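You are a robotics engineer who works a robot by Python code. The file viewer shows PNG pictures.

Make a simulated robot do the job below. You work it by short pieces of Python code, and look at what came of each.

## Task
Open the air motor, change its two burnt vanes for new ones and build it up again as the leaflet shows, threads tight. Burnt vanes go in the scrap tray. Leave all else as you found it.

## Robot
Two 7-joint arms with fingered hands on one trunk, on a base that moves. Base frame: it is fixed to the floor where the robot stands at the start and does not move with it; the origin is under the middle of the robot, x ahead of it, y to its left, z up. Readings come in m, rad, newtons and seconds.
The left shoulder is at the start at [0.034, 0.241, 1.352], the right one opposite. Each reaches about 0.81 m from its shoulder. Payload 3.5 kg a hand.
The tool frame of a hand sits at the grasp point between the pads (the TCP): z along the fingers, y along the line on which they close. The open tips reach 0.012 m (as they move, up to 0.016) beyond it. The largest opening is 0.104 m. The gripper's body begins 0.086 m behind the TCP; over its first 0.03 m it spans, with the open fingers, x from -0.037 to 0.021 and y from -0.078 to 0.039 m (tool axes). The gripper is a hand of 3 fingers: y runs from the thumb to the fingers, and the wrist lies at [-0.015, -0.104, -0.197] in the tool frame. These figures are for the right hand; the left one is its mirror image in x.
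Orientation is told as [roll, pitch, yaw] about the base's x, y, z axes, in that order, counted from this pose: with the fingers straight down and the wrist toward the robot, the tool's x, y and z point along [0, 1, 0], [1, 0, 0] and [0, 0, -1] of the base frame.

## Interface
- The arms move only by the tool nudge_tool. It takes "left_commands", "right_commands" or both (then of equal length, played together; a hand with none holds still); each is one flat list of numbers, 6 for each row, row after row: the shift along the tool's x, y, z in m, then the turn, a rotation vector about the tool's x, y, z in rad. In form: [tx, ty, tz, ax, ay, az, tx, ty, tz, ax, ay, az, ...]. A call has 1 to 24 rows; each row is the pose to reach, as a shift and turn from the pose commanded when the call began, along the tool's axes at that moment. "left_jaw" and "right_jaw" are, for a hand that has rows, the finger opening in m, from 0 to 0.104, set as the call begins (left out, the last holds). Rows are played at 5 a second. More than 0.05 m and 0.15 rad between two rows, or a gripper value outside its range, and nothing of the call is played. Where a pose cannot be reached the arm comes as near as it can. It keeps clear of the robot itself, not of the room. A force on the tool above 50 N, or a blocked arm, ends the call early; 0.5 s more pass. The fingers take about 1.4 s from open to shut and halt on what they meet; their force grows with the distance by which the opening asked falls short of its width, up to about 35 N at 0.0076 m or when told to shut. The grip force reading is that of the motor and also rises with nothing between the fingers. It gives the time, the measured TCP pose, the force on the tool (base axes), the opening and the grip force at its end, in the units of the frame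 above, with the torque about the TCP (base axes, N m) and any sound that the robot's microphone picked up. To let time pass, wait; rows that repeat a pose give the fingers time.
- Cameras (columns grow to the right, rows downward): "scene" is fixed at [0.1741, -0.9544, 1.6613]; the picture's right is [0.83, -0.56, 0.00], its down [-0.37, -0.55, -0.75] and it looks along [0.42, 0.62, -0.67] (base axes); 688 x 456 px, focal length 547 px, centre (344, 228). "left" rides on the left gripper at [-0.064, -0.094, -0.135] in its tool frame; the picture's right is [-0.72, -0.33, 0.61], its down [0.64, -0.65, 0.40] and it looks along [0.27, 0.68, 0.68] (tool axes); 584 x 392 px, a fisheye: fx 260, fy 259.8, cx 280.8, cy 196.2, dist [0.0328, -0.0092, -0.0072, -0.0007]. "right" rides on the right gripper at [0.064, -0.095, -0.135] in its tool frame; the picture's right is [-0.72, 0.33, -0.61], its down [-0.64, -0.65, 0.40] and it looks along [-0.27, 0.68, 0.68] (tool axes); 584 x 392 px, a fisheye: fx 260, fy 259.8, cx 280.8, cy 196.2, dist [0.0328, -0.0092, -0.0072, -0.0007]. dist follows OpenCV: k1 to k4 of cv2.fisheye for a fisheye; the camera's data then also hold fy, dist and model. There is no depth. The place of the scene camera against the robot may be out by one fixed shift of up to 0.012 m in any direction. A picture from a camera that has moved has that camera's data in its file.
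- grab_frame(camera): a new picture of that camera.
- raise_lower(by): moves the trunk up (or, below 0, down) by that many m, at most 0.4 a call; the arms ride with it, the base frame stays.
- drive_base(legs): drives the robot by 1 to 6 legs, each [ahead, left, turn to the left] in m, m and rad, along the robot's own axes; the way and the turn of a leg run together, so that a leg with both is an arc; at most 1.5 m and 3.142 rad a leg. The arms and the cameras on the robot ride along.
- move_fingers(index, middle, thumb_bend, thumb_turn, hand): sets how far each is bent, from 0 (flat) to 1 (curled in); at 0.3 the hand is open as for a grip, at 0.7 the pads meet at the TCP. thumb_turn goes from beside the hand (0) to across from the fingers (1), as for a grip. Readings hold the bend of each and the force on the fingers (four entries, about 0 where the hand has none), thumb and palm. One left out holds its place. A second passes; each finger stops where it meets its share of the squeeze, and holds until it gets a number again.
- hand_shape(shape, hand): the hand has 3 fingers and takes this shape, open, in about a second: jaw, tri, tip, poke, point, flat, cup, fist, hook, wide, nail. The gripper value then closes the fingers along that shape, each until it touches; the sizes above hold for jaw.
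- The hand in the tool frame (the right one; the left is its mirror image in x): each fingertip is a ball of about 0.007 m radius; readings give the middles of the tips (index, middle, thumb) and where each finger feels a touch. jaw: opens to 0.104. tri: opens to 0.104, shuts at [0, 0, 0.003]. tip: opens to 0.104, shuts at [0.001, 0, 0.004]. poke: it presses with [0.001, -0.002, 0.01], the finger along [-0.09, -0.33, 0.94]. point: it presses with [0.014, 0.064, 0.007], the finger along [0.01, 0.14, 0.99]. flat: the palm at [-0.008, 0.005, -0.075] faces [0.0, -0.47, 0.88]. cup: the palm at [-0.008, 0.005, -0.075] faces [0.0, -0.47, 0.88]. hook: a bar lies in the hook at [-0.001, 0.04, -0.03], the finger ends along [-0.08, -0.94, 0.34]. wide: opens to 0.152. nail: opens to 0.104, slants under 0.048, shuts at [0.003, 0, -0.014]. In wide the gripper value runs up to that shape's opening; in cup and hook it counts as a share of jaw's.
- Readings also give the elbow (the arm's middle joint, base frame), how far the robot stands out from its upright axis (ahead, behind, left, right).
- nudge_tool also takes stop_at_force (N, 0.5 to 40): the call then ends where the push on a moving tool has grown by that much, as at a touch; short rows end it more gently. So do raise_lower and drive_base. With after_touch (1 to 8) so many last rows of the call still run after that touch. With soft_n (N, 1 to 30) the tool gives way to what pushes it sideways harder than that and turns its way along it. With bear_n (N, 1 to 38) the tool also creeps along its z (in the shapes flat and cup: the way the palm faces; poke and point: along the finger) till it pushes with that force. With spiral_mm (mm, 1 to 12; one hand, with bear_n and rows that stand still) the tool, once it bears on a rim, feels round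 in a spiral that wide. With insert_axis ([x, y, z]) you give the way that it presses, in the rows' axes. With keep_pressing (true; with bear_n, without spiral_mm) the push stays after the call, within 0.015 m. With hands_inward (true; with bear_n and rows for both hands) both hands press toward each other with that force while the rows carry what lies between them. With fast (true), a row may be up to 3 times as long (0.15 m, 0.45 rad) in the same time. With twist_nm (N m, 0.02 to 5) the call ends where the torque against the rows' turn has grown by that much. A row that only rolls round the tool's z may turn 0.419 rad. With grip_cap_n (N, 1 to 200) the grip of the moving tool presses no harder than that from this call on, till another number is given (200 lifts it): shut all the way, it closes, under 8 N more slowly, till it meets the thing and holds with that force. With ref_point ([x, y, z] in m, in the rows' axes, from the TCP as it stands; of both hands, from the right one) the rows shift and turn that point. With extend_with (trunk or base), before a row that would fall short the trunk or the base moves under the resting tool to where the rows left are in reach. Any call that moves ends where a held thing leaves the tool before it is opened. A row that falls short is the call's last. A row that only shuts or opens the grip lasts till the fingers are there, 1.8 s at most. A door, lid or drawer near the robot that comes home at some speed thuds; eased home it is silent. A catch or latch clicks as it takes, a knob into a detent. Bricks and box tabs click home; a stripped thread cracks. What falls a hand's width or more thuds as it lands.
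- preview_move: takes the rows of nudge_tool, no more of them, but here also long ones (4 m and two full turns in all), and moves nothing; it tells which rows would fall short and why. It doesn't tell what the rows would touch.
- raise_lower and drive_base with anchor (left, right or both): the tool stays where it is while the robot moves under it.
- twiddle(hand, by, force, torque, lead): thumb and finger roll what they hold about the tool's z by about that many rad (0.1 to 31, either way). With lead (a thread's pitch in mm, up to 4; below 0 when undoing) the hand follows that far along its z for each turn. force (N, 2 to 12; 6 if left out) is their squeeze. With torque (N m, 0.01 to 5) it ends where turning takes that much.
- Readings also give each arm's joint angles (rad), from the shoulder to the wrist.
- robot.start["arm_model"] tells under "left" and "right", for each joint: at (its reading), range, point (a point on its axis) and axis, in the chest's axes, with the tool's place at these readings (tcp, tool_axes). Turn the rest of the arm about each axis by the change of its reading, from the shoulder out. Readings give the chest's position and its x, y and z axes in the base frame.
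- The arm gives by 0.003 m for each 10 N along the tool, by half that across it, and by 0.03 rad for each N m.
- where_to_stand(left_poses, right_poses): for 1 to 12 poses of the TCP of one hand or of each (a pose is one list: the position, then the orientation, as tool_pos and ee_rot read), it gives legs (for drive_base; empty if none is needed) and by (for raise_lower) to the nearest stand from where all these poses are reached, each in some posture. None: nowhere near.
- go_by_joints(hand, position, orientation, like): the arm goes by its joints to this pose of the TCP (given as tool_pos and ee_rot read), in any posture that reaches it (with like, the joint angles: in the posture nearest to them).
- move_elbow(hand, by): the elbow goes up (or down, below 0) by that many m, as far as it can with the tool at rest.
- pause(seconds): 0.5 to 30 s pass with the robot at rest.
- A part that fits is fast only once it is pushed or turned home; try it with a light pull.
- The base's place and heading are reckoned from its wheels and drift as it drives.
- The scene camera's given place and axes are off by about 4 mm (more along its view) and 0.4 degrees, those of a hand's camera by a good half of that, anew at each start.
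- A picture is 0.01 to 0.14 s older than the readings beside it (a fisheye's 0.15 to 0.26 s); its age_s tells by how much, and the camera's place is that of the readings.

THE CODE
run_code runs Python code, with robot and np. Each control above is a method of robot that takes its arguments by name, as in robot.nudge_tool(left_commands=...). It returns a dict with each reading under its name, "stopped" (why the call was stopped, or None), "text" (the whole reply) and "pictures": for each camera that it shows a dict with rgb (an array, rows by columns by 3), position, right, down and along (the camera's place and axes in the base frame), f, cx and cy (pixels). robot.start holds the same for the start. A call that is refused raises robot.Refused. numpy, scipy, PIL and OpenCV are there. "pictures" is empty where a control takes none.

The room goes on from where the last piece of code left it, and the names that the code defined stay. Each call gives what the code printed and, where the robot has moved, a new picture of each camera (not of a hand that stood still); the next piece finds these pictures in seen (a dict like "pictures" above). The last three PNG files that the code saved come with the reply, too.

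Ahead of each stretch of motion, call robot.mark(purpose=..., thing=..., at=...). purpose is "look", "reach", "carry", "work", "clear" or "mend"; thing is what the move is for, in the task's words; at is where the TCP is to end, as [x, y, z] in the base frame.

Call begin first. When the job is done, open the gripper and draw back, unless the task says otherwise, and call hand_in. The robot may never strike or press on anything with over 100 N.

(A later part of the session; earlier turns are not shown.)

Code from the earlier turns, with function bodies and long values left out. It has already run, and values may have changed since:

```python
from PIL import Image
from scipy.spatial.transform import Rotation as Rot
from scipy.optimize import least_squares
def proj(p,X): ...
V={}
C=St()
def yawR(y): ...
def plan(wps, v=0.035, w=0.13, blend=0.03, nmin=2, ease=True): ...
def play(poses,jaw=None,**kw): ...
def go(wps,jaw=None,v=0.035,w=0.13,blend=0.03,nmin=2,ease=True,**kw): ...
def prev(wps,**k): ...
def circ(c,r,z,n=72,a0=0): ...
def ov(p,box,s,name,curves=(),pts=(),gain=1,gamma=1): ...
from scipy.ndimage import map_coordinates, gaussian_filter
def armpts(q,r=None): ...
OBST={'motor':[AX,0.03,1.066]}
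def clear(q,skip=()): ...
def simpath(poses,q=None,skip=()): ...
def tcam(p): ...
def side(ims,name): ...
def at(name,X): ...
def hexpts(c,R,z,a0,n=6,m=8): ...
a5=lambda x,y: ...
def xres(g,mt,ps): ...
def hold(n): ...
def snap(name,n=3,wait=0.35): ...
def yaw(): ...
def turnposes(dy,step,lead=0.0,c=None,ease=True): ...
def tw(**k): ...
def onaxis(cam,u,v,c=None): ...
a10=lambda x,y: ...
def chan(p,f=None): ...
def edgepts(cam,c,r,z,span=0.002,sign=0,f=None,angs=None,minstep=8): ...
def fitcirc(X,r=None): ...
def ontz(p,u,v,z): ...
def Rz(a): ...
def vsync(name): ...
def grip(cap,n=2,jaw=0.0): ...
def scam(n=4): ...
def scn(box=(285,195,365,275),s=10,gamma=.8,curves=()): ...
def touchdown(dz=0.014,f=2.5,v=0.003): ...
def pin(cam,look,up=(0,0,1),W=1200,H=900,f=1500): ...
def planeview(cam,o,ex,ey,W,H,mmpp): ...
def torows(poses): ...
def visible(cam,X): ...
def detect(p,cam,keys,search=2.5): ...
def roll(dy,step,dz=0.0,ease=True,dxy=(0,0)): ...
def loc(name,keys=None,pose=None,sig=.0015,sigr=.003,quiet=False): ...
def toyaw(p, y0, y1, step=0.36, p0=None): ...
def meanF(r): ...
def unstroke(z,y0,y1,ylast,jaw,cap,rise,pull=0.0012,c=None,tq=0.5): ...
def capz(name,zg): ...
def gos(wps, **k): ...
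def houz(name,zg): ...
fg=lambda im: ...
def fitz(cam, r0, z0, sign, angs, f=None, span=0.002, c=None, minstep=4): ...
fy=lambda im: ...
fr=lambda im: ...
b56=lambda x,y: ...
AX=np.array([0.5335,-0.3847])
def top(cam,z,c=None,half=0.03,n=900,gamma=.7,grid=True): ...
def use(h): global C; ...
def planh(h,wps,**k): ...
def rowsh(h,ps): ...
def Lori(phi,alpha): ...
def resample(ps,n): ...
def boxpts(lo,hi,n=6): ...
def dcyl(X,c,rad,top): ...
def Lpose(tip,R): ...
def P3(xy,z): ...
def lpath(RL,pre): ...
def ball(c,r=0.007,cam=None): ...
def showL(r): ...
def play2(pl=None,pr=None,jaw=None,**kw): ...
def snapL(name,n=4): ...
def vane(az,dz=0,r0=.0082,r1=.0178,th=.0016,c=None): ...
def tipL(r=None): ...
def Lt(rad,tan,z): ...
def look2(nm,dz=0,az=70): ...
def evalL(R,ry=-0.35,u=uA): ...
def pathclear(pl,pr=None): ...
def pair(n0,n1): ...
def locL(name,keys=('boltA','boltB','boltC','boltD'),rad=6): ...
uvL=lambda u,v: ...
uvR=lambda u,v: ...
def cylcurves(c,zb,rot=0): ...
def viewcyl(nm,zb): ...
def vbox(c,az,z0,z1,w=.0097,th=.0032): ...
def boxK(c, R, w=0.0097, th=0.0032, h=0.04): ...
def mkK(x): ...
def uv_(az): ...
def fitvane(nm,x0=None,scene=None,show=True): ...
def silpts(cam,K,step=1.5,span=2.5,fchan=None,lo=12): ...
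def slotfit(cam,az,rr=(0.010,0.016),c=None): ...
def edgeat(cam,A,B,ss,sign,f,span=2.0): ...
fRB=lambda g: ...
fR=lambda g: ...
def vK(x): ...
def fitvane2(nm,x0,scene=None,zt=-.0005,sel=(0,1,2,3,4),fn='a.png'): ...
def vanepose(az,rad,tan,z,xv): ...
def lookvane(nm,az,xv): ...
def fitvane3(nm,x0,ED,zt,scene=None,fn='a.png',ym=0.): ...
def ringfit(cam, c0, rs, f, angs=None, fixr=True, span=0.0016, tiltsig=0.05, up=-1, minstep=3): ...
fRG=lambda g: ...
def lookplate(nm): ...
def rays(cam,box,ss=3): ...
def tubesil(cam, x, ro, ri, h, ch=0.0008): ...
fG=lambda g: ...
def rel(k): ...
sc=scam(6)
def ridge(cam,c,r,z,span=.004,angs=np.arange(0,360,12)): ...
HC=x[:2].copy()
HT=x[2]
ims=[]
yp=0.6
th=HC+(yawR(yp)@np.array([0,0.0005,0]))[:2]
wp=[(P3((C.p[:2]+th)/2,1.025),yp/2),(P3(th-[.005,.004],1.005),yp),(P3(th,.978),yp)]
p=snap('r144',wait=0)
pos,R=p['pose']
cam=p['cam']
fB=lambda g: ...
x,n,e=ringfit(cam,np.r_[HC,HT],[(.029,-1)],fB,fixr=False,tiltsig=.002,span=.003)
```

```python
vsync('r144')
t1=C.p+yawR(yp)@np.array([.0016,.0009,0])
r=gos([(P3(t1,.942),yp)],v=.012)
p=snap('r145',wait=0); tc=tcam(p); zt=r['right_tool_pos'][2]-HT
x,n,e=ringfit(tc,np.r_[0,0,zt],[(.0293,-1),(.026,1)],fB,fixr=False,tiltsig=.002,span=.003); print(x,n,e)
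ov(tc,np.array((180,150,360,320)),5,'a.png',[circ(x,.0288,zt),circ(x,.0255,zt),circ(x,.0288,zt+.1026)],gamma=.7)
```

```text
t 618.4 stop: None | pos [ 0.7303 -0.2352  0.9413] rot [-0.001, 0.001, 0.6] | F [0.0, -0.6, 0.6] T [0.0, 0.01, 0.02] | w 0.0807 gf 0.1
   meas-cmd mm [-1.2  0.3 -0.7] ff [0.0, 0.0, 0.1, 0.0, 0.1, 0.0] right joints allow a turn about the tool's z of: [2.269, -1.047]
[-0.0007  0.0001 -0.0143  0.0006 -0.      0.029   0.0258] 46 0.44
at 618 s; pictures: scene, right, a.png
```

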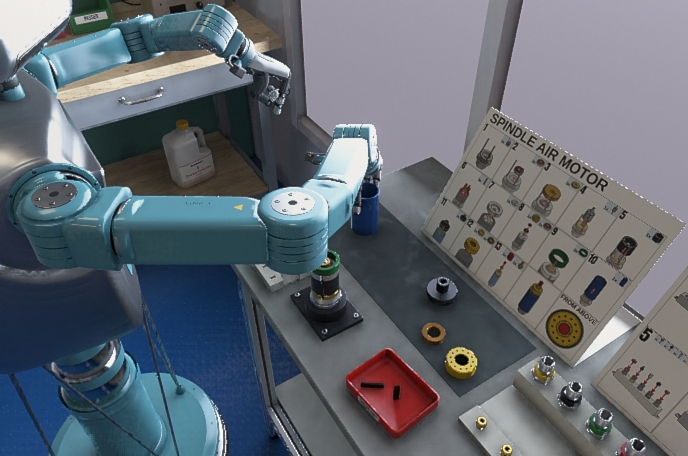

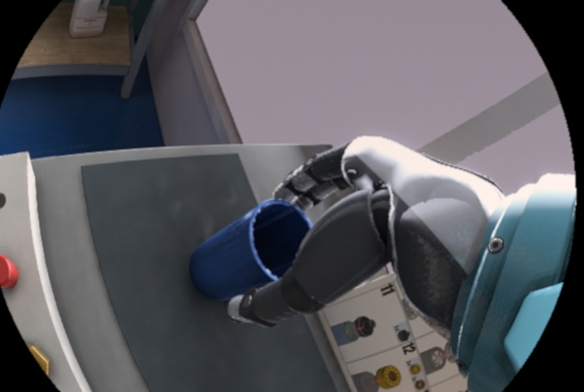

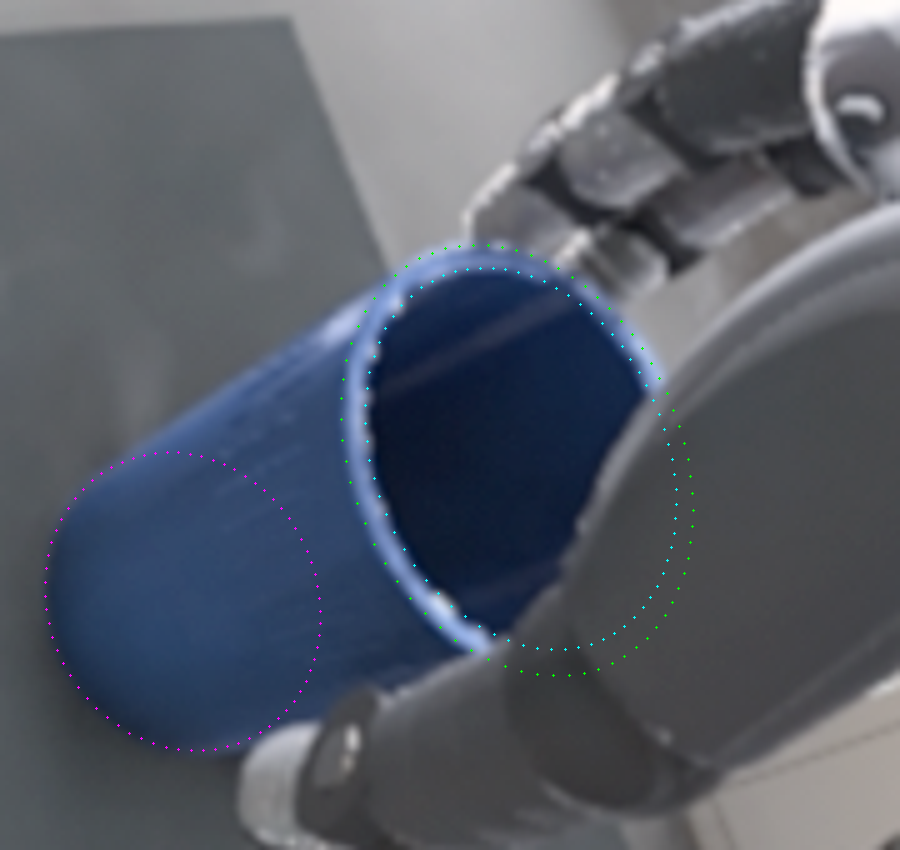

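```python
r=grip(7,2)
p=snap('r146',wait=0); tc=tcam(p)
x,n,e=ringfit(tc,np.r_[0,0,zt],[(.029,-1),(.0258,1)],fB,fixr=False,tiltsig=.002,span=.003); print(x,n,e)
ov(tc,np.array((180,150,360,320)),5,'a.png',[circ(x,.0288,zt),circ(x,.0255,zt),circ(x,.0288,zt+.1026)],gamma=.7)
```

```text
t 620.3 stop: None | pos [ 0.7304 -0.2352  0.9413] rot [-0.001, 0.002, 0.6] | F [0.4, 0.8, 0.0] T [-0.03, 0.02, 0.03] | w 0.0522 gf 6.9
   meas-cmd mm [-1.1  0.3 -0.7] ff [2.6, 4.3, 0.0, 0.0, 6.4, 0.0] right joints allow a turn about the tool's z of: [2.269, -1.047]
   tips [[0.0093, 0.0335, 0.0034], [-0.0093, 0.0326, 0.0045], [0.0007, -0.0348, 0.0027]] touch [[0.0083, 0.0275, 0.0039], [-0.0082, 0.028, 0.004], [-0.0007, -0.029, 0.0033]]
[-0.0015 -0.0004 -0.0143  0.0003  0.0001  0.0293  0.0263] 42 0.43
at 620 s; pictures: scene, right, a.png
```

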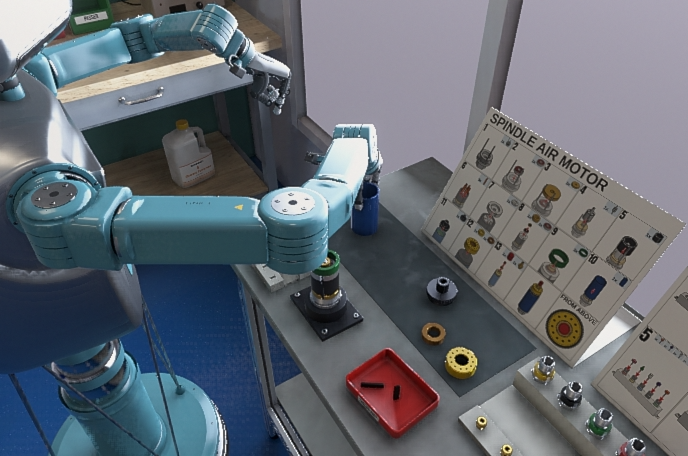

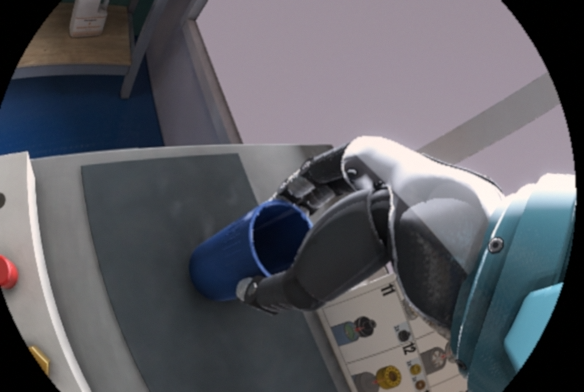

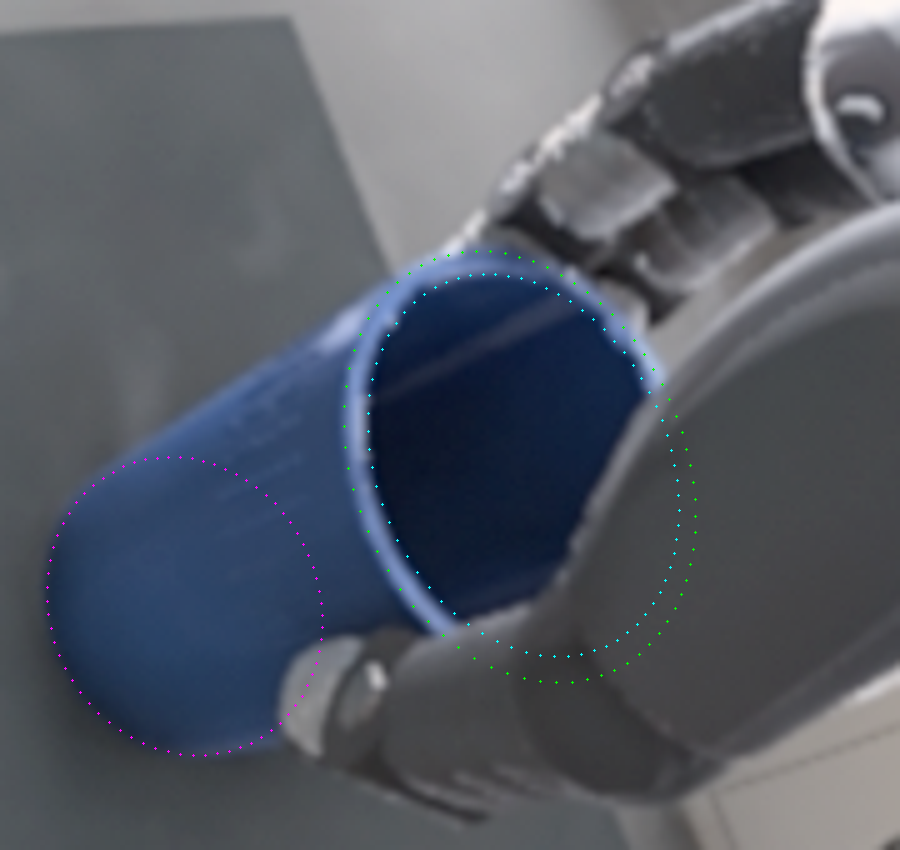

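```python
YH=3.0
oh=np.array([-.0008,-.0003,0]); t0=AX-(yawR(YH)@oh)[:2]
robot.mark(purpose='carry',thing='blue housing',at=[float(t0[0]),float(t0[1]),0.99])
wp=[(P3(C.p[:2],.975),yp),(P3(C.p[:2]*.7+t0*.3,1.075),1.3),(P3(C.p[:2]*.35+t0*.65,1.10),2.2),(P3(t0,1.10),YH),(P3(t0,1.085),YH)]
r=gos(wp,v=.025,w=.14,jaw=0.0,grip_cap_n=12)
print(r['right_fingertips'],r.get('right_touch'))
p=snap('r147',wait=0.2); loc('r147'); pos,R=p['pose']; tc=tcam(p); cam=p['cam']
x,n,e=ringfit(tc,np.r_[0,0,zt],[(.029,-1),(.0258,1)],fB,fixr=False,tiltsig=.002,span=.003); print(x,n,e)
print('AX in tool',R.T@(P3(AX,.9865)-pos))
ov(cam,np.array((140,150,340,350)),5,'a.png',[circ(x,.0288,zt)@R.T+pos,circ(x,.0288,zt+.1026)@R.T+pos,circ(AX,.025,.9865),circ(AX,.025,.9702)],gamma=.7)
```

```text
t 625.0 stop: None | pos [ 0.5334 -0.3841  1.0833] rot [0.007, 0.001, 3.002] | F [-0.3, -0.3, -1.8] T [0.0, -0.01, -0.02] | w 0.0502 gf 12.1
   meas-cmd mm [ 0.3  1.3 -1.7] ff [5.0, 6.6, 0.1, 0.1, 11.5, 0.1] right joints allow a turn about the tool's z of: [5.236, -0.698]
[[0.0086, 0.0315, 0.005], [-0.008, 0.0314, 0.0039], [-0.0001, -0.035, 0.0035]] [[0.0075, 0.0263, 0.004], [-0.0079, 0.0277, 0.0042], [-0.0013, -0.0305, 0.0033]]
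r147 vis pos [ 0.5333 -0.3836  1.084 ] eul [0.0065 0.0003 3.0032] vis-cmd [ 0.2  1.8 -1. ] vis-meas [-0.1  0.5  0.7] {'boltB': 0.0, 'boltC': 0.1, 'boltD': 0.2, 'hole1': 0.2, 'slot1': 0.2}
[-0.0014 -0.0018 -0.0143 -0.0008 -0.0014  0.0293  0.0255] 35 0.61
AX in tool [ 0.0004 -0.0003  0.0975]
at 625 s; pictures: scene, right, a.png
```

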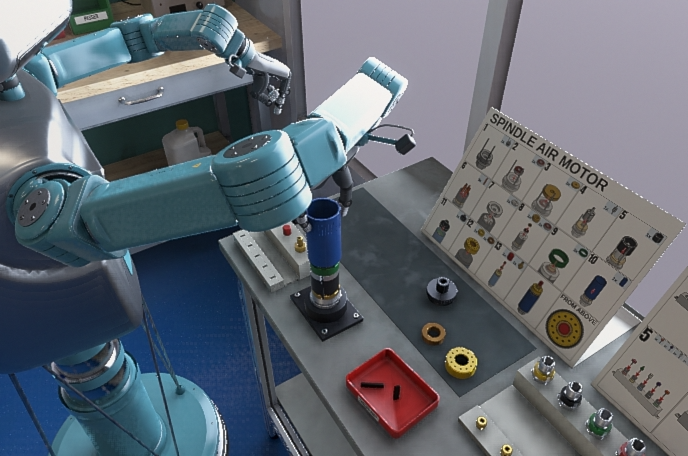

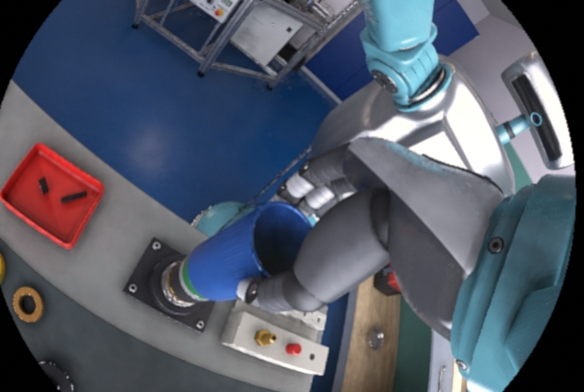

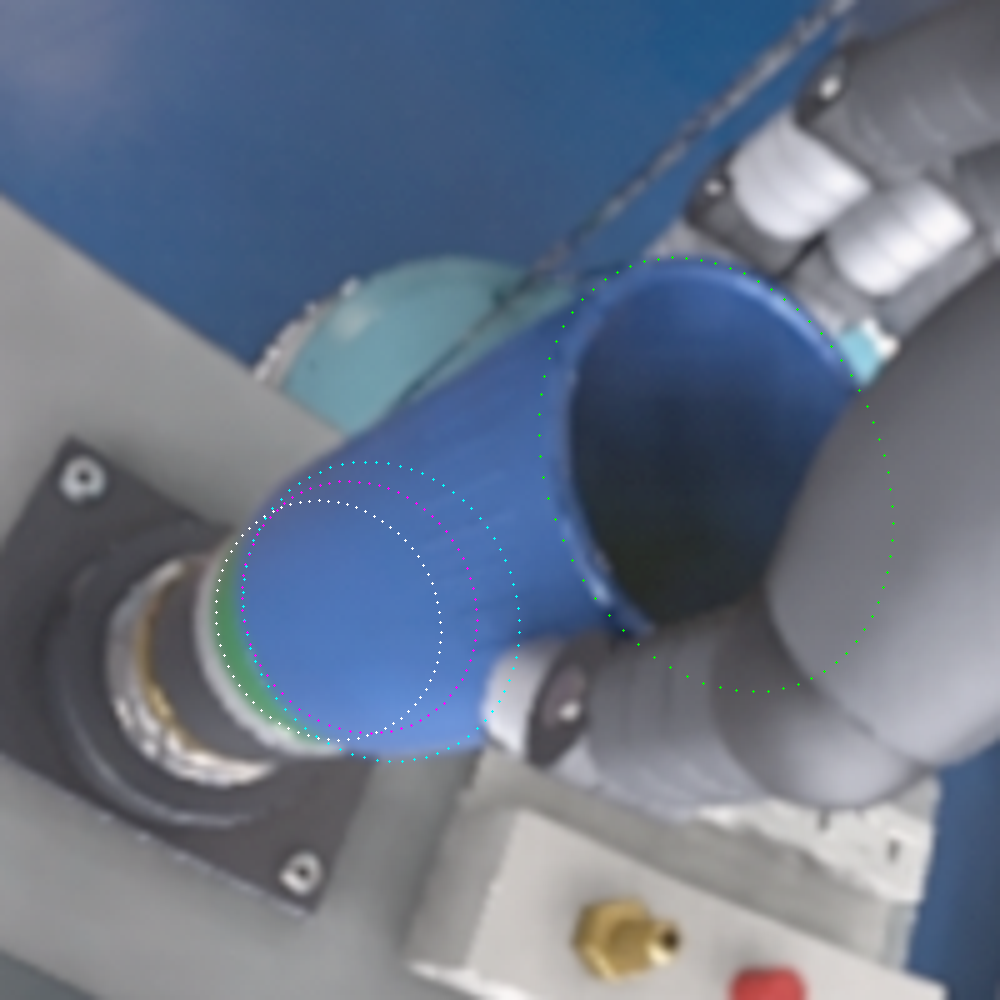

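```python
def arcfit(cam,c,r,z,f,sign,angs,span=.003,minstep=3,fixr=True):
    c=np.array(c[:2],float)
    for it in range(3):
        X=edgepts(cam,c,r,z,span,sign,f,angs,minstep); x,n,e=fitcirc(X,r if fixr else None); c=x[:2]
    return x,n,e
av=np.degrees(np.arctan2(-.095,.064))
fBn=lambda g:g[...,2]-(g[...,0]+g[...,1])/2
for k in ['r145','r146','r147']:
    print(k,arcfit(tcam(V[k]),(0,0),.029,.0883,fBn,-1,av+np.arange(-70,71,5)))
sc=scam(8)
def sil(cam,z0,z1,r,f,sgn,c=AX,span=.004,n=8):
    # lateral offset and radius from the two side silhouettes
    v=c-cam['position'][:2]; v/=np.linalg.norm(v); u=np.array([v[1],-v[0]]); g=f(cam['rgb'].astype(float)); out=[]
    for s in (-1,1):
        t=np.linspace(-span,span,81); pr=0
        for z in np.linspace(z0,z1,n):
            X=np.c_[c[0]+s*u[0]*(r+t),c[1]+s*u[1]*(r+t),np.full(81,z)]; uv=proj(cam,X); pr=pr+map_coordinates(g,[uv[:,1],uv[:,0]],order=3)
        gr=np.gradient(pr)*sgn; w=np.clip(gr-.5*gr.max(),0,None); out.append(r+(w@t)/w.sum())
    return np.round([(out[1]-out[0])/2*1000,(out[1]+out[0])/2*1000],2),u.round(2)
print('housing low',sil(sc,1.0,1.02,.029,fBn,-1))
print('housing high',sil(sc,1.05,1.07,.029,fBn,-1))
print('ring',sil(sc,.974,.983,.025,fG,-1))
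print('cyl',sil(sc,.925,.955,.025,lambda g:g.mean(2),1))
ov(sc,np.array((295,190,355,320)),8,'a.png',[circ(AX,.025,.9865),circ(AX,.0288,.9957),circ(AX,.0288,1.098),circ(AX,.025,.915)],gamma=.8)
```

```text
Traceback (most recent call last):
  File "code194", line 9, in <module>
    print(k,arcfit(tcam(V[k]),(0,0),.029,.0883,fBn,-1,av+np.arange(-70,71,5)))
            ~~~~~~^^^^^^^^^^^^^^^^^^^^^^^^^^^^^^^^^^^^^^^^^^^^^^^^^^^^^^^^^^^
  File "code194", line 4, in arcfit
    X=edgepts(cam,c,r,z,span,sign,f,angs,minstep); x,n,e=fitcirc(X,r if fixr else None); c=x[:2]
                                                         ~~~~~~~^^^^^^^^^^^^^^^^^^^^^^^
  File "code34", line 14, in fitcirc
    c0=X[:,:2].mean(0); f=(lambda x:np.linalg.norm(X[:,:2]-x[:2],axis=1)-(x[2] if r is None else r))
       ~^^^^^^
IndexError: too many indices for array: array is 1-dimensional, but 2 were indexed
at 625 s; pictures: none, as the robot has not moved
```

```python
def arcfit(cam,c,r,z,f,sign,angs,spx=3.0,minstep=2,fixr=True):
    c=np.array(c[:2],float); g=f(cam['rgb'].astype(float))
    P=lambda x,a:proj(cam,np.array([x[0]+r*np.cos(a),x[1]+r*np.sin(a),z]))
    for it in range(3):
        E=[]
        for a in np.radians(angs):
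            q=P(c,a); d=P(c,a+.01)-P(c,a-.01); nn=np.array([d[1],-d[0]])/np.linalg.norm(d)
            if nn@(q-proj(cam,np.r_[c,z]))<0: nn=-nn
            t=np.linspace(-spx,spx,41); uv=q+t[:,None]*nn; pr=map_coordinates(g,[uv[:,1],uv[:,0]],order=3); gr=np.gradient(pr,t)*sign; i=gr.argmax()
            if 2<i<38 and gr[i]>minstep:
                w=np.clip(gr-.5*gr[i],0,None); E.append((a,(w@uv)/w.sum(),nn))
        if len(E)<4: return None
        s=least_squares(lambda x:np.array([(P(x,a)-q)@nn for a,q,nn in E]),c,loss='soft_l1',f_scale=.2,x_scale=.001); c=s.x
    return (c*1000).round(2),len(E),round(float(np.abs(s.fun).mean()),2)
for k in ['r145','r146','r147']:
    print(k,arcfit(tcam(V[k]),(0,0),.029,.0883,fBn,-1,av+np.arange(-70,71,5)))
sc=scam(8)
def sil(cam,z0,z1,r,f,sgn,c=AX,span=.004,n=8):
    v=c-cam['position'][:2]; v/=np.linalg.norm(v); u=np.array([v[1],-v[0]]); g=f(cam['rgb'].astype(float)); out=[]
    for s in (-1,1):
        t=np.linspace(-span,span,81); pr=0
        for z in np.linspace(z0,z1,n):
            X=np.c_[c[0]+s*u[0]*(r+t),c[1]+s*u[1]*(r+t),np.full(81,z)]; uv=proj(cam,X); pr=pr+map_coordinates(g,[uv[:,1],uv[:,0]],order=3)
        gr=np.gradient(pr)*sgn; w=np.clip(gr-.5*gr.max(),0,None); out.append(r+(w@t)/w.sum())
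    return np.round([(out[1]-out[0])/2*1000,(out[1]+out[0])/2*1000],2),u.round(2)
print('housing low',sil(sc,1.0,1.02,.029,fBn,-1))
print('housing high',sil(sc,1.05,1.07,.029,fBn,-1))
print('ring',sil(sc,.974,.983,.025,fG,-1))
print('cyl',sil(sc,.925,.955,.025,lambda g:g.mean(2),1))
ov(sc,np.array((295,190,355,320)),8,'a.png',[circ(AX,.025,.9865),circ(AX,.0288,.9957),circ(AX,.0288,1.098),circ(AX,.025,.915)],gamma=.8)
```

```text
r145 (array([-1.04,  0.18]), 29, 0.2)
r146 (array([-0.91, -0.14]), 29, 0.24)
r147 (array([ 0.17, -1.29]), 29, 0.1)
housing low (array([-0.11, 29.95]), array([ 0.85, -0.52]))
housing high (array([ 1.08, 28.51]), array([ 0.85, -0.52]))
code195:25: RuntimeWarning: invalid value encountered in scalar divide
  gr=np.gradient(pr)*sgn; w=np.clip(gr-.5*gr.max(),0,None); out.append(r+(w@t)/w.sum())
ring (array([nan, nan]), array([ 0.85, -0.52]))
cyl (array([ 0.06, 25.16]), array([ 0.85, -0.52]))
at 625 s; pictures: a.png
```

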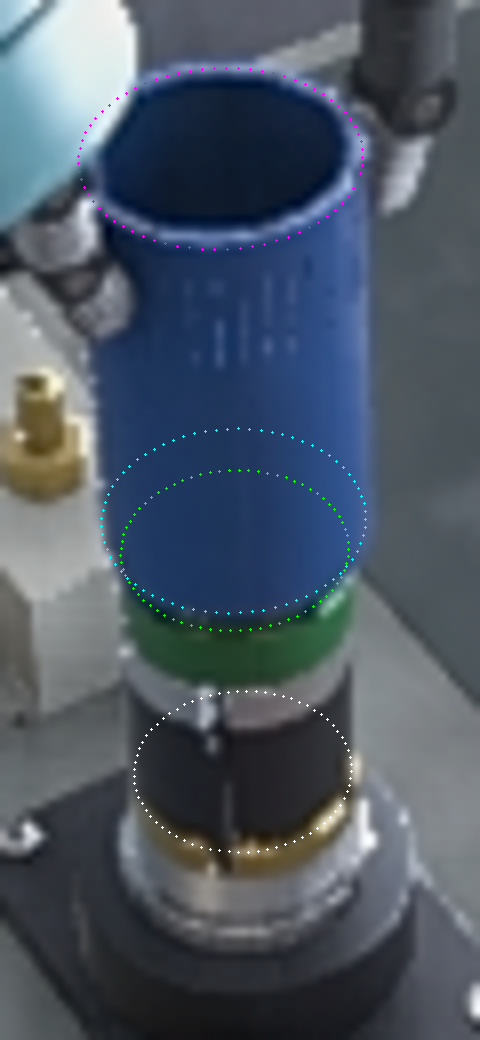

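```python
pos,R=V['r147']['pose']
hb=np.array([.0005,-.00135,.0883]); ht=np.array([-.0012,-.0016,-.0143])
B=pos+R@hb; T_=pos+R@ht; print('bottom',(B[:2]-AX)*1000,B[2],'top',(T_[:2]-AX)*1000)
ax=(T_-B)/np.linalg.norm(T_-B); rv=np.cross(ax,[0,0,1]); print(rv)
vsync('r147')
R1=Rot.from_rotvec(rv*.8).as_matrix()@R
tgt=np.r_[AX+[.0004,.0001],.9885]; p1=tgt-R1@hb; print(p1,C.p)
robot.mark(purpose='work',thing='blue housing',at=[float(p1[0]),float(p1[1]),0.99])
r=gos([(p1,R1)],v=.003,stop_at_force=2)
p=snap('r148',wait=0); loc('r148'); pos,R=p['pose']
a=arcfit(tcam(p),(0,0),.029,.0883,fBn,-1,av+np.arange(-70,71,5)); hb=np.r_[a[0]/1000+[.00034,-.0001],.0883]; B=pos+R@hb; print(a,'bottom',(B[:2]-AX)*1000,B[2])
sc=scam(8); print('housing low',sil(sc,.992,1.012,.029,fBn,-1),'cyl',sil(sc,.925,.955,.025,lambda g:g.mean(2),1))
```

```text
bottom [ 1.0412 -0.1809] 0.9956573795787838 top [1.584  2.1377]
[ 0.0226 -0.0053  0.    ]
[ 0.5323 -0.3849  1.0768] [ 0.5333 -0.3836  1.084 ]
t 626.5 stop: None | pos [ 0.5323 -0.3853  1.0768] rot [-0.016, 0.004, 3.001] | F [-0.8, 0.0, -1.0] T [-0.04, 0.0, 0.0] | w 0.0502 gf 12.1
   meas-cmd mm [-0.  -0.4  0. ] ff [4.9, 6.9, 0.0, 0.0, 11.6, 0.1] right joints allow a turn about the tool's z of: [5.236, -0.698]
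r148 vis pos [ 0.5323 -0.3857  1.0773] eul [-0.016   0.0028  3.0023] vis-cmd [-0.  -0.8  0.5] vis-meas [-0.  -0.4  0.5] {'boltB': 0.1, 'boltC': 0.1, 'boltD': 0.1, 'hole1': 0.2, 'slot1': 0.3}
(array([ 0.17, -1.25]), 29, 0.1) bottom [ 0.4735 -0.321 ] 0.988992678238088
housing low (array([-0.4, 29.8]), array([ 0.85, -0.52])) cyl (array([ 0.05, 25.17]), array([ 0.85, -0.52]))
at 627 s; pictures: scene, right
```

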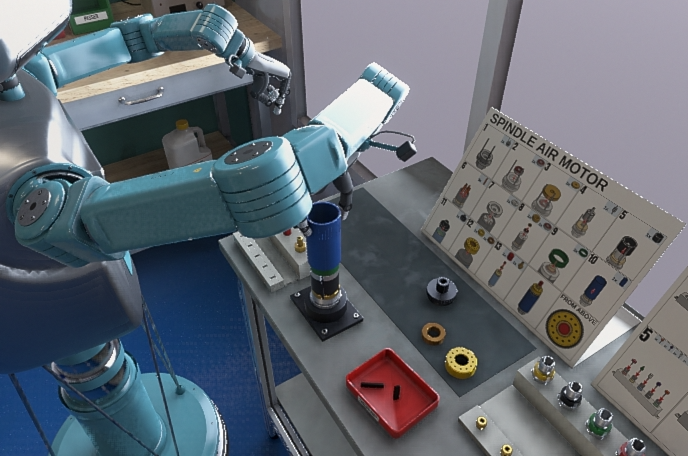

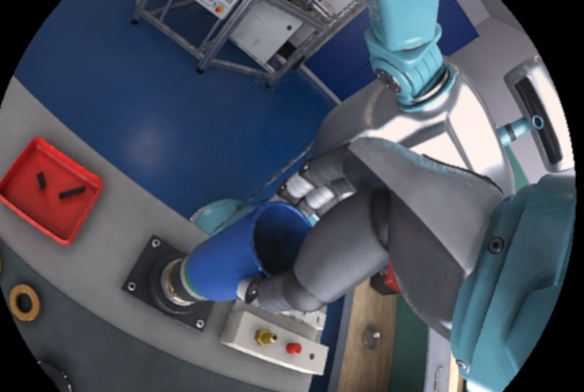

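```python
r=go([(C.p+[0,.0002,-0.032],None)],v=.003,stop_at_force=2.5,ease=False)
p=snap('r149',wait=0.2); loc('r149'); pos,R=p['pose']
a=arcfit(tcam(p),(0,0),.029,.0883,fBn,-1,av+np.arange(-70,71,5)); hb=np.r_[a[0]/1000+[.00034,-.0001],.0883]; B=pos+R@hb; print(a,'bottom',(B[:2]-AX)*1000,B[2])
ov(p['cam'],np.array((140,150,340,350)),4,'a.png',[],gamma=.7)
sc=scam(4); ov(sc,np.array((295,200,355,320)),8,'b.png',[],gamma=.8)
```

```text
t 629.0 stop: None | pos [ 0.5315 -0.3858  1.0464] rot [-0.016, 0.004, 3.001] | F [-0.3, 0.0, -0.3] T [0.01, 0.02, -0.01] | w 0.0501 gf 12.4
   meas-cmd mm [-0.8 -1.1  1.6] ff [4.7, 7.3, 0.0, 0.0, 11.9, 0.0] right joints allow a turn about the tool's z of: [5.236, -0.698]
r149 vis pos [ 0.5323 -0.3853  1.0468] eul [-0.0163  0.0045  3.0011] vis-cmd [ 0.  -0.6  2. ] vis-meas [0.8 0.5 0.4] {'boltB': 0.1, 'boltC': 0.1, 'boltD': 0.2, 'hole1': 0.1, 'slot1': 0.1}
(array([ 0.44, -1.05]), 29, 0.09) bottom [ 0.434  -0.2139] 0.9584899554115555
at 629 s; pictures: scene, right, a.png, b.png
```

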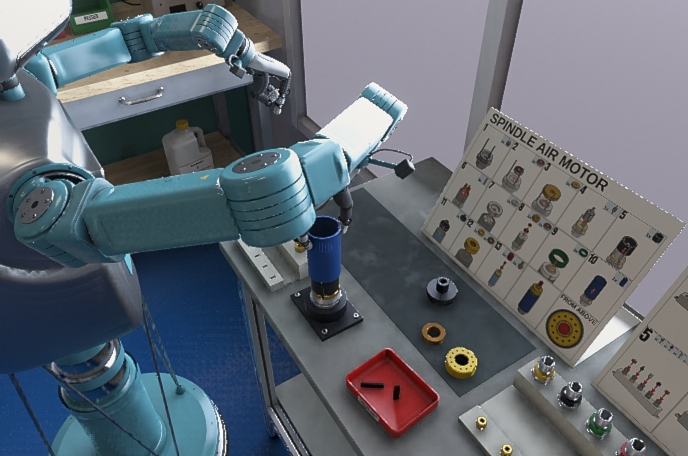

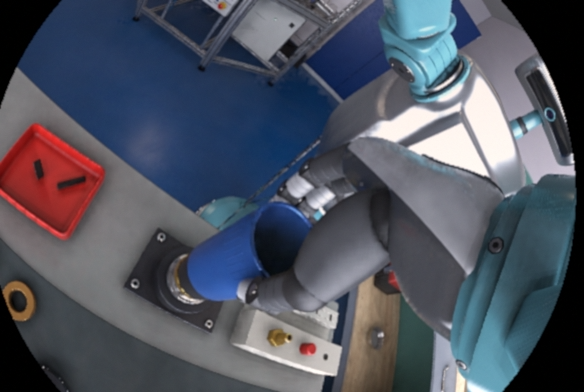

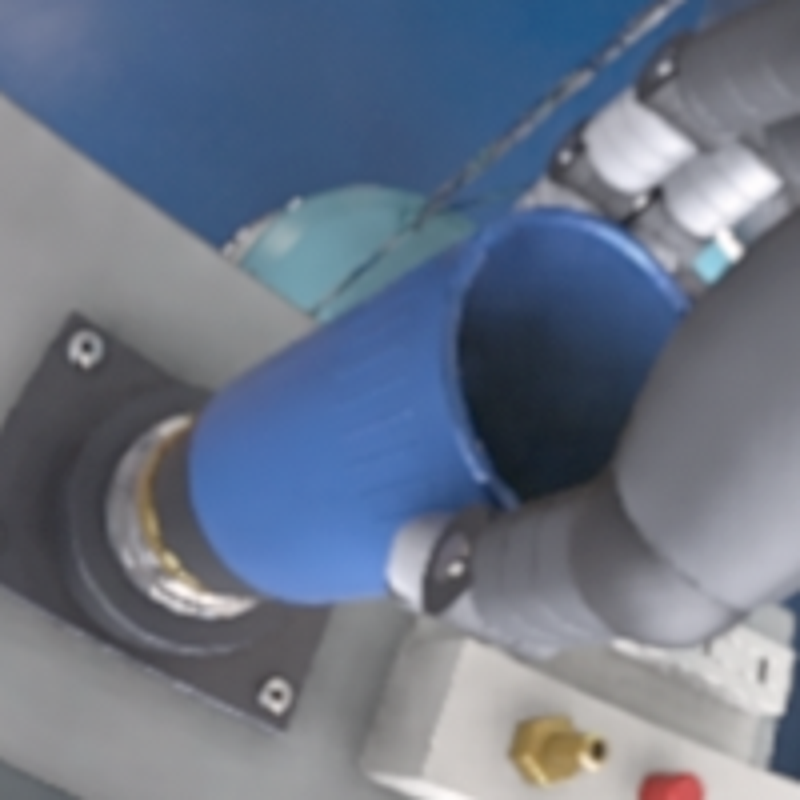

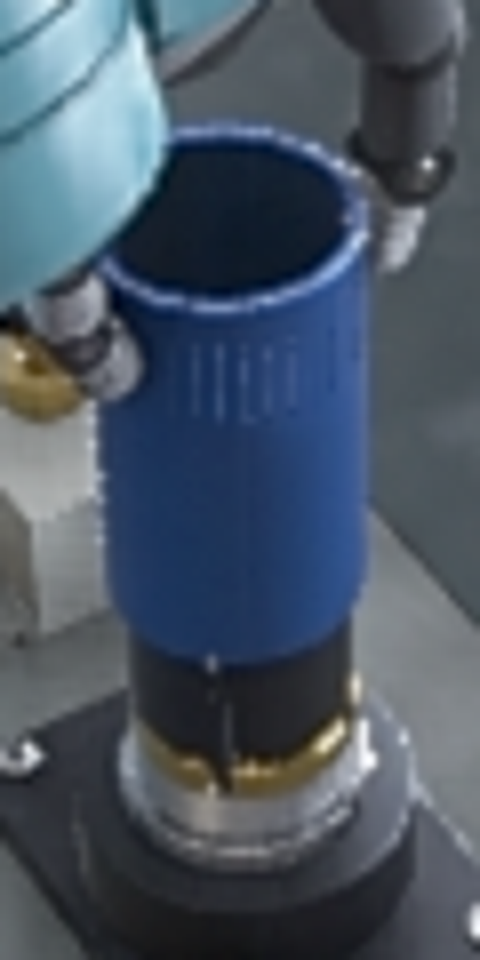

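```python
r=go([(C.p+[-.0002,.0002,-0.062],None)],v=.004,stop_at_force=3,ease=False)
p=snap('r150',wait=0.2); loc('r150'); pos,R=p['pose']
a=arcfit(tcam(p),(0,0),.029,.0883,fBn,-1,av+np.arange(-70,71,5)); hb=np.r_[a[0]/1000+[.00034,-.0001],.0883]; B=pos+R@hb; print(a,'bottom',(B[:2]-AX)*1000,B[2])
print(r['right_fingertips'],r.get('right_touch'))
ov(p['cam'],np.array((140,150,340,350)),4,'a.png',[circ(AX,.0288,1.0035),circ(AX,.0288,.901)],gamma=.7)
sc=scam(4); ov(sc,np.array((295,220,355,320)),8,'b.png',[],gamma=.8)
```

```text
t 632.0 stop: stopped in row 12 (right hand): the force on the tool changed by as much as was asked; the commanded pose now lies on the row's line, as far along as the tool got | pos [ 0.5323 -0.3856  1.0055] rot [-0.016, 0.004, 3.001] | F [-0.7, -0.3, -1.5] T [0.01, -0.03, 0.0] | w 0.0499 gf 11.8
   meas-cmd mm [0. 0. 0.] ff [5.1, 7.0, 0.0, 0.0, 11.8, 0.0] right joints allow a turn about the tool's z of: [5.061, -0.873] / stopped in row 12 (right hand): the force on the tool changed by as much as was asked; the commanded pose now lies on the row's line, as far along as the tool got
r150 vis pos [ 0.5318 -0.3855  1.0047] eul [-0.0156  0.005   3.0013] vis-cmd [-0.5  0.1 -0.8] vis-meas [-0.5  0.1 -0.8] {'boltB': 0.1, 'boltC': 0.1, 'boltD': 0.1, 'hole1': 0.3, 'slot1': 0.3}
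(array([ 0.35, -1.39]), 29, 0.12) bottom [ 0.274  -0.3648] 0.916393345375215
[[0.0086, 0.0315, 0.005], [-0.0087, 0.0316, 0.0037], [0.0002, -0.0356, 0.0022]] [[0.0088, 0.0263, 0.0041], [-0.0084, 0.0274, 0.0038], [0.0002, -0.0301, 0.0029]]
at 632 s; pictures: scene, right, a.png, b.png
```

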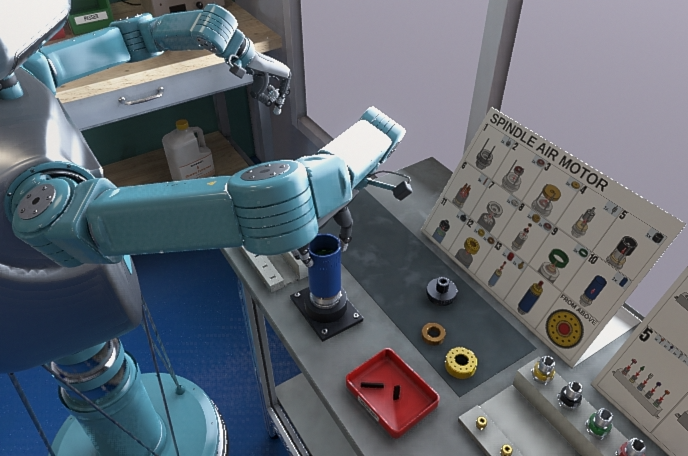

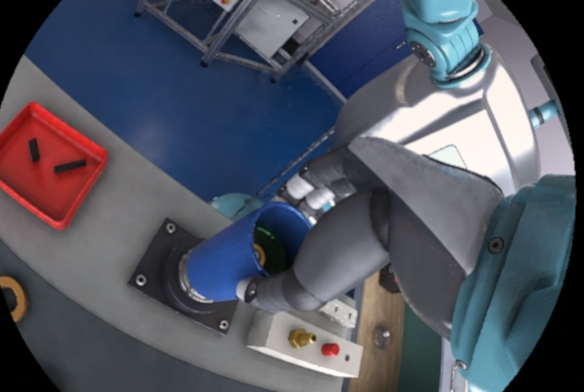

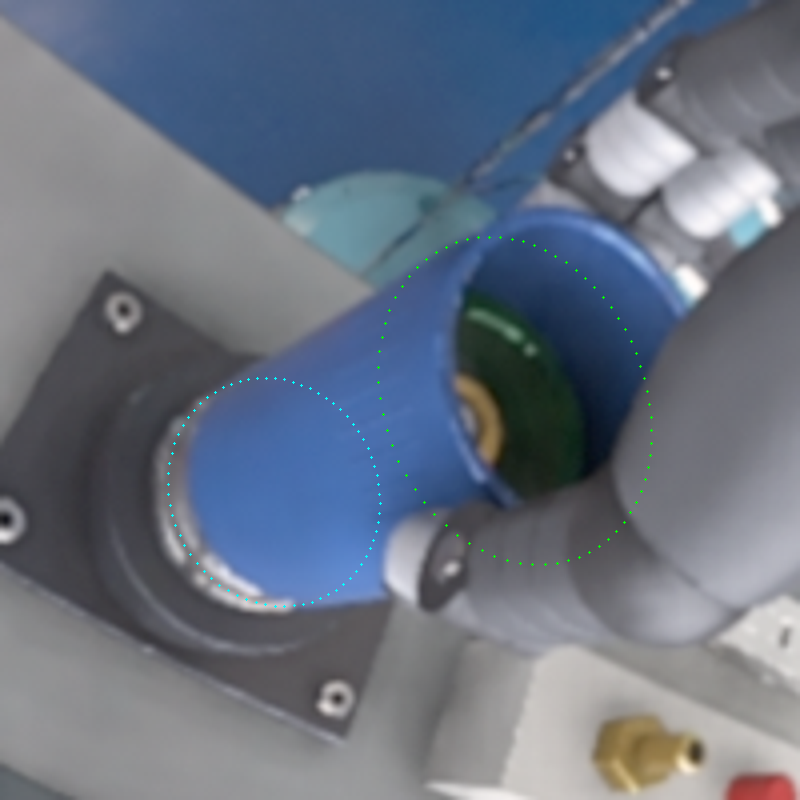

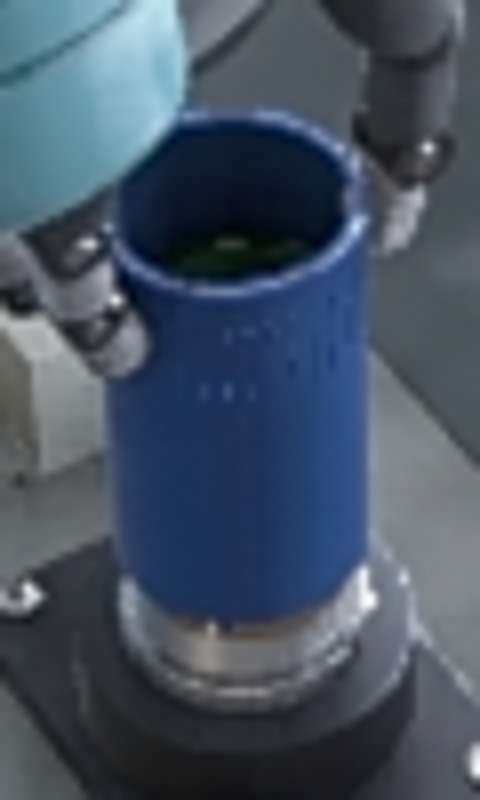

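```python
p1=C.p+[-.0002,.0008,0.0]
r=go([(p1,None),(p1+[0,0,-0.022],None)],v=.002,stop_at_force=4,ease=False,blend=0)
p=snap('r151',wait=0.2); loc('r151'); pos,R=p['pose']
a=arcfit(tcam(p),(0,0),.029,.0883,fBn,-1,av+np.arange(-70,71,5)); hb=np.r_[a[0]/1000+[.00034,-.0001],.0883]; B=pos+R@hb; print(a,'bottom',(B[:2]-AX)*1000,B[2])
print(r['right_fingertips'],r.get('right_touch'))
ov(p['cam'],np.array((140,150,340,350)),4,'a.png',[circ(AX,.0288,1.0035),circ(AX,.0288,.901)],gamma=.7)
sc=scam(4); ov(sc,np.array((295,220,355,320)),8,'b.png',[],gamma=.8)
```

```text
t 634.8 stop: stopped in row 11 (right hand): the force on the tool changed by as much as was asked; the commanded pose now lies on the row's line, as far along as the tool got | pos [ 0.5319 -0.3851  0.9882] rot [-0.014, 0.004, 2.999] | F [-1.5, -3.1, -2.7] T [-0.01, -0.02, 0.02] | w 0.0497 gf 11.8
   meas-cmd mm [0. 0. 0.] ff [5.2, 7.0, 0.1, 0.0, 12.0, 0.1] right joints allow a turn about the tool's z of: [5.061, -0.873] / stopped in row 11 (right hand): the force on the tool changed by as much as was asked; the commanded pose now lies on the row's line, as far along as the tool got
r151 vis pos [ 0.5317 -0.3857  0.9878] eul [-0.0135  0.0032  3.0022] vis-cmd [-0.2 -0.6 -0.4] vis-meas [-0.2 -0.6 -0.4] {'boltB': 0.1, 'boltC': 0.1, 'boltD': 0.1, 'hole1': 0.2, 'slot1': 0.2}
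(array([-0.2 , -1.45]), 29, 0.22) bottom [ 0.1998 -0.1892] 0.8994668053767568
[[0.0086, 0.0315, 0.005], [-0.0087, 0.0316, 0.0037], [0.0004, -0.0352, 0.0024]] [[0.008, 0.0262, 0.004], [-0.0078, 0.027, 0.0037], [-0.0012, -0.0302, 0.0029]]
at 635 s; pictures: scene, right, a.png, b.png
```

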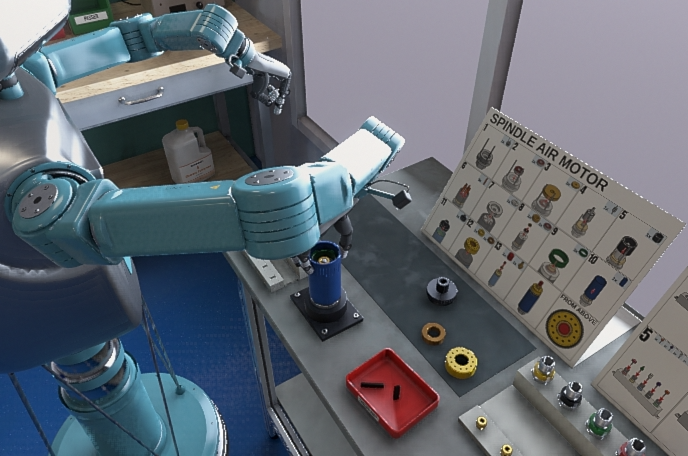

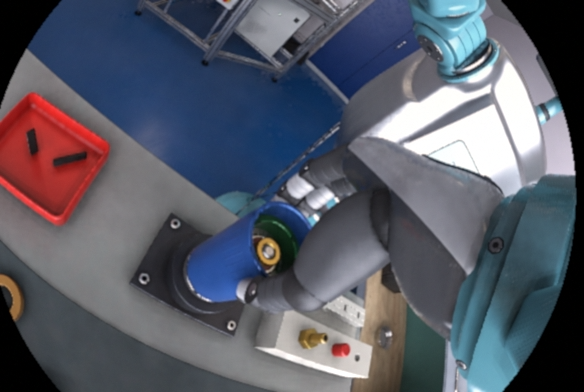

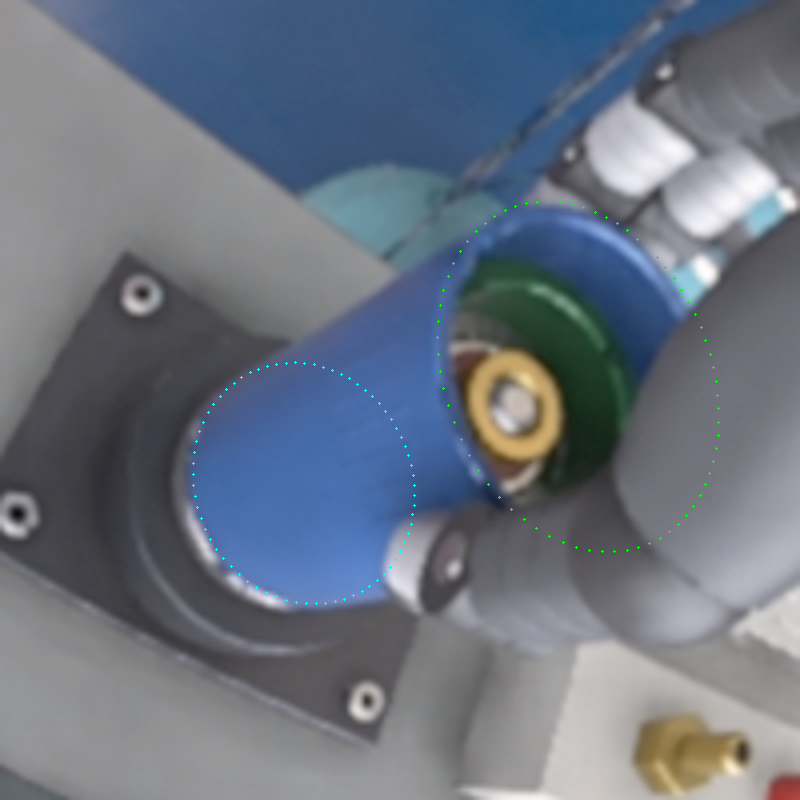

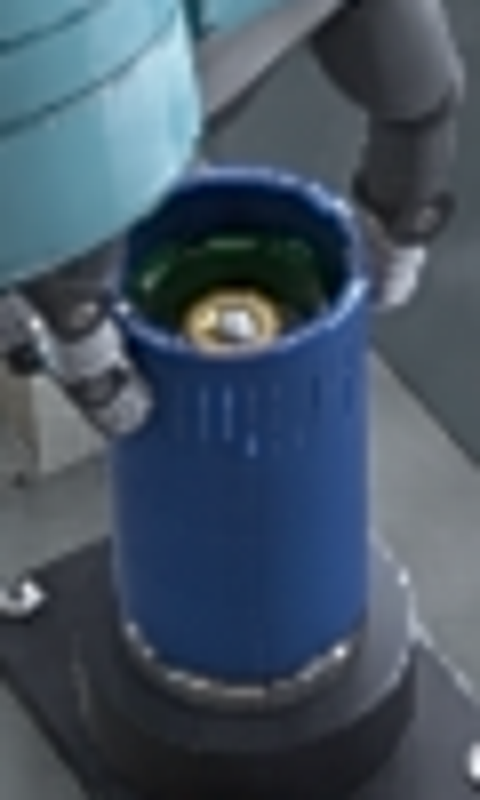

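```python
def RZ(a): return Rot.from_rotvec([0,0,a]).as_matrix()
def orbit(dy,dz,step=0.32,c=None,shift=(0,0),ease=True):
    c=AX if c is None else c
    n=int(np.ceil(abs(dy)/step))+(1 if ease else 0); wt=np.ones(n)
    if ease and n>2: wt[0]=.55; wt[-1]=.45
    u=np.cumsum(wt)/wt.sum(); c3=np.r_[c,0]
    return [(c3+RZ(dy*t)@(C.p-c3)+[shift[0]*min(1,3*t),shift[1]*min(1,3*t),dz*t],RZ(dy*t)@C.R) for t in u]
vsync('r151')
ps=orbit(-4.6,-0.0017,0.3); ps+=[ps[-1]]*2
rows=np.array(torows(ps)).reshape(-1,6); print(rows[[0,1,2,-3]].round(4))
pr=robot.preview_move(right_commands=torows(ps)); print(pr['text'])
```

```text
[[-0.0003  0.0002  0.0001  0.0021  0.0005  0.1581]
 [-0.0008  0.0004  0.0002  0.006   0.0014  0.4456]
 [-0.0014  0.0004  0.0003  0.0099  0.0024  0.7331]
 [ 0.0003 -0.003   0.0017  0.0622  0.0148  4.5996]]
every row is in reach
right fingertips at the last pose, as now bent (base frame): [[0.543, -0.416, 0.984], [0.525, -0.417, 0.984], [0.536, -0.35, 0.985]]
at 635 s; pictures: scene
```

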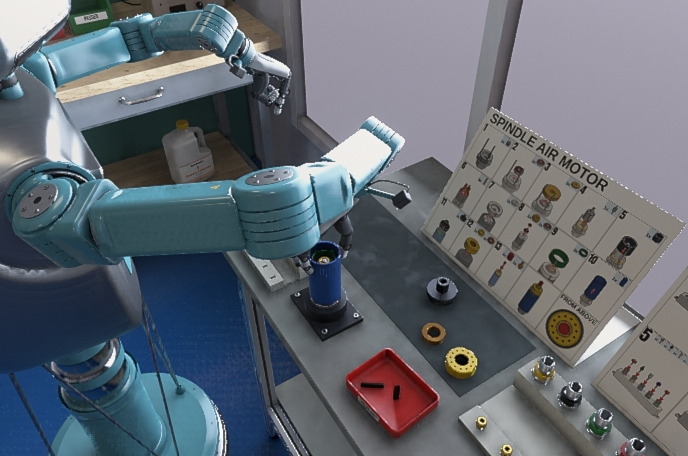

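```python
try:
    r=play(ps,twist_nm=0.2)
except robot.Refused as e:
    print('refused',e); r=None
if r:
    p=snap('r152',wait=0); loc('r152',sigr=.005); pos,R=p['pose']; print(meanF(r),r['right_fingertips'])
    ov(p['cam'],np.array((140,150,340,350)),4,'a.png',[circ(AX,.0288,1.0015),circ(AX,.0288,.899)],gamma=.7)
    sc=scam(4); ov(sc,np.array((295,220,355,320)),8,'b.png',[],gamma=.8)
```

```text
t 638.7 stop: None | pos [ 0.534  -0.3851  0.9888] rot [-0.014, -0.002, -1.599] | F [-1.4, -2.6, -2.5] T [-0.04, 0.02, 0.03] | w 0.0473 gf 12.4
   meas-cmd mm [-0.7  1.2  2.7] ff [6.2, 7.4, 0.1, 0.0, 11.5, 0.0] right joints allow a turn about the tool's z of: [0.349, -5.411]
r152 vis pos [ 0.535  -0.3854  0.9879] eul [-0.0108 -0.0041 -1.5977] vis-cmd [0.4 0.9 1.9] vis-meas [ 1.  -0.3 -0.9] {'boltA': 0.1, 'boltC': 0.1, 'boltD': 0.1}
[-0.57 -1.99 -2.78] [[0.009, 0.0306, 0.0042], [-0.0086, 0.031, 0.0038], [0.0011, -0.033, 0.0028]]
at 639 s; pictures: scene, right, a.png, b.png
```

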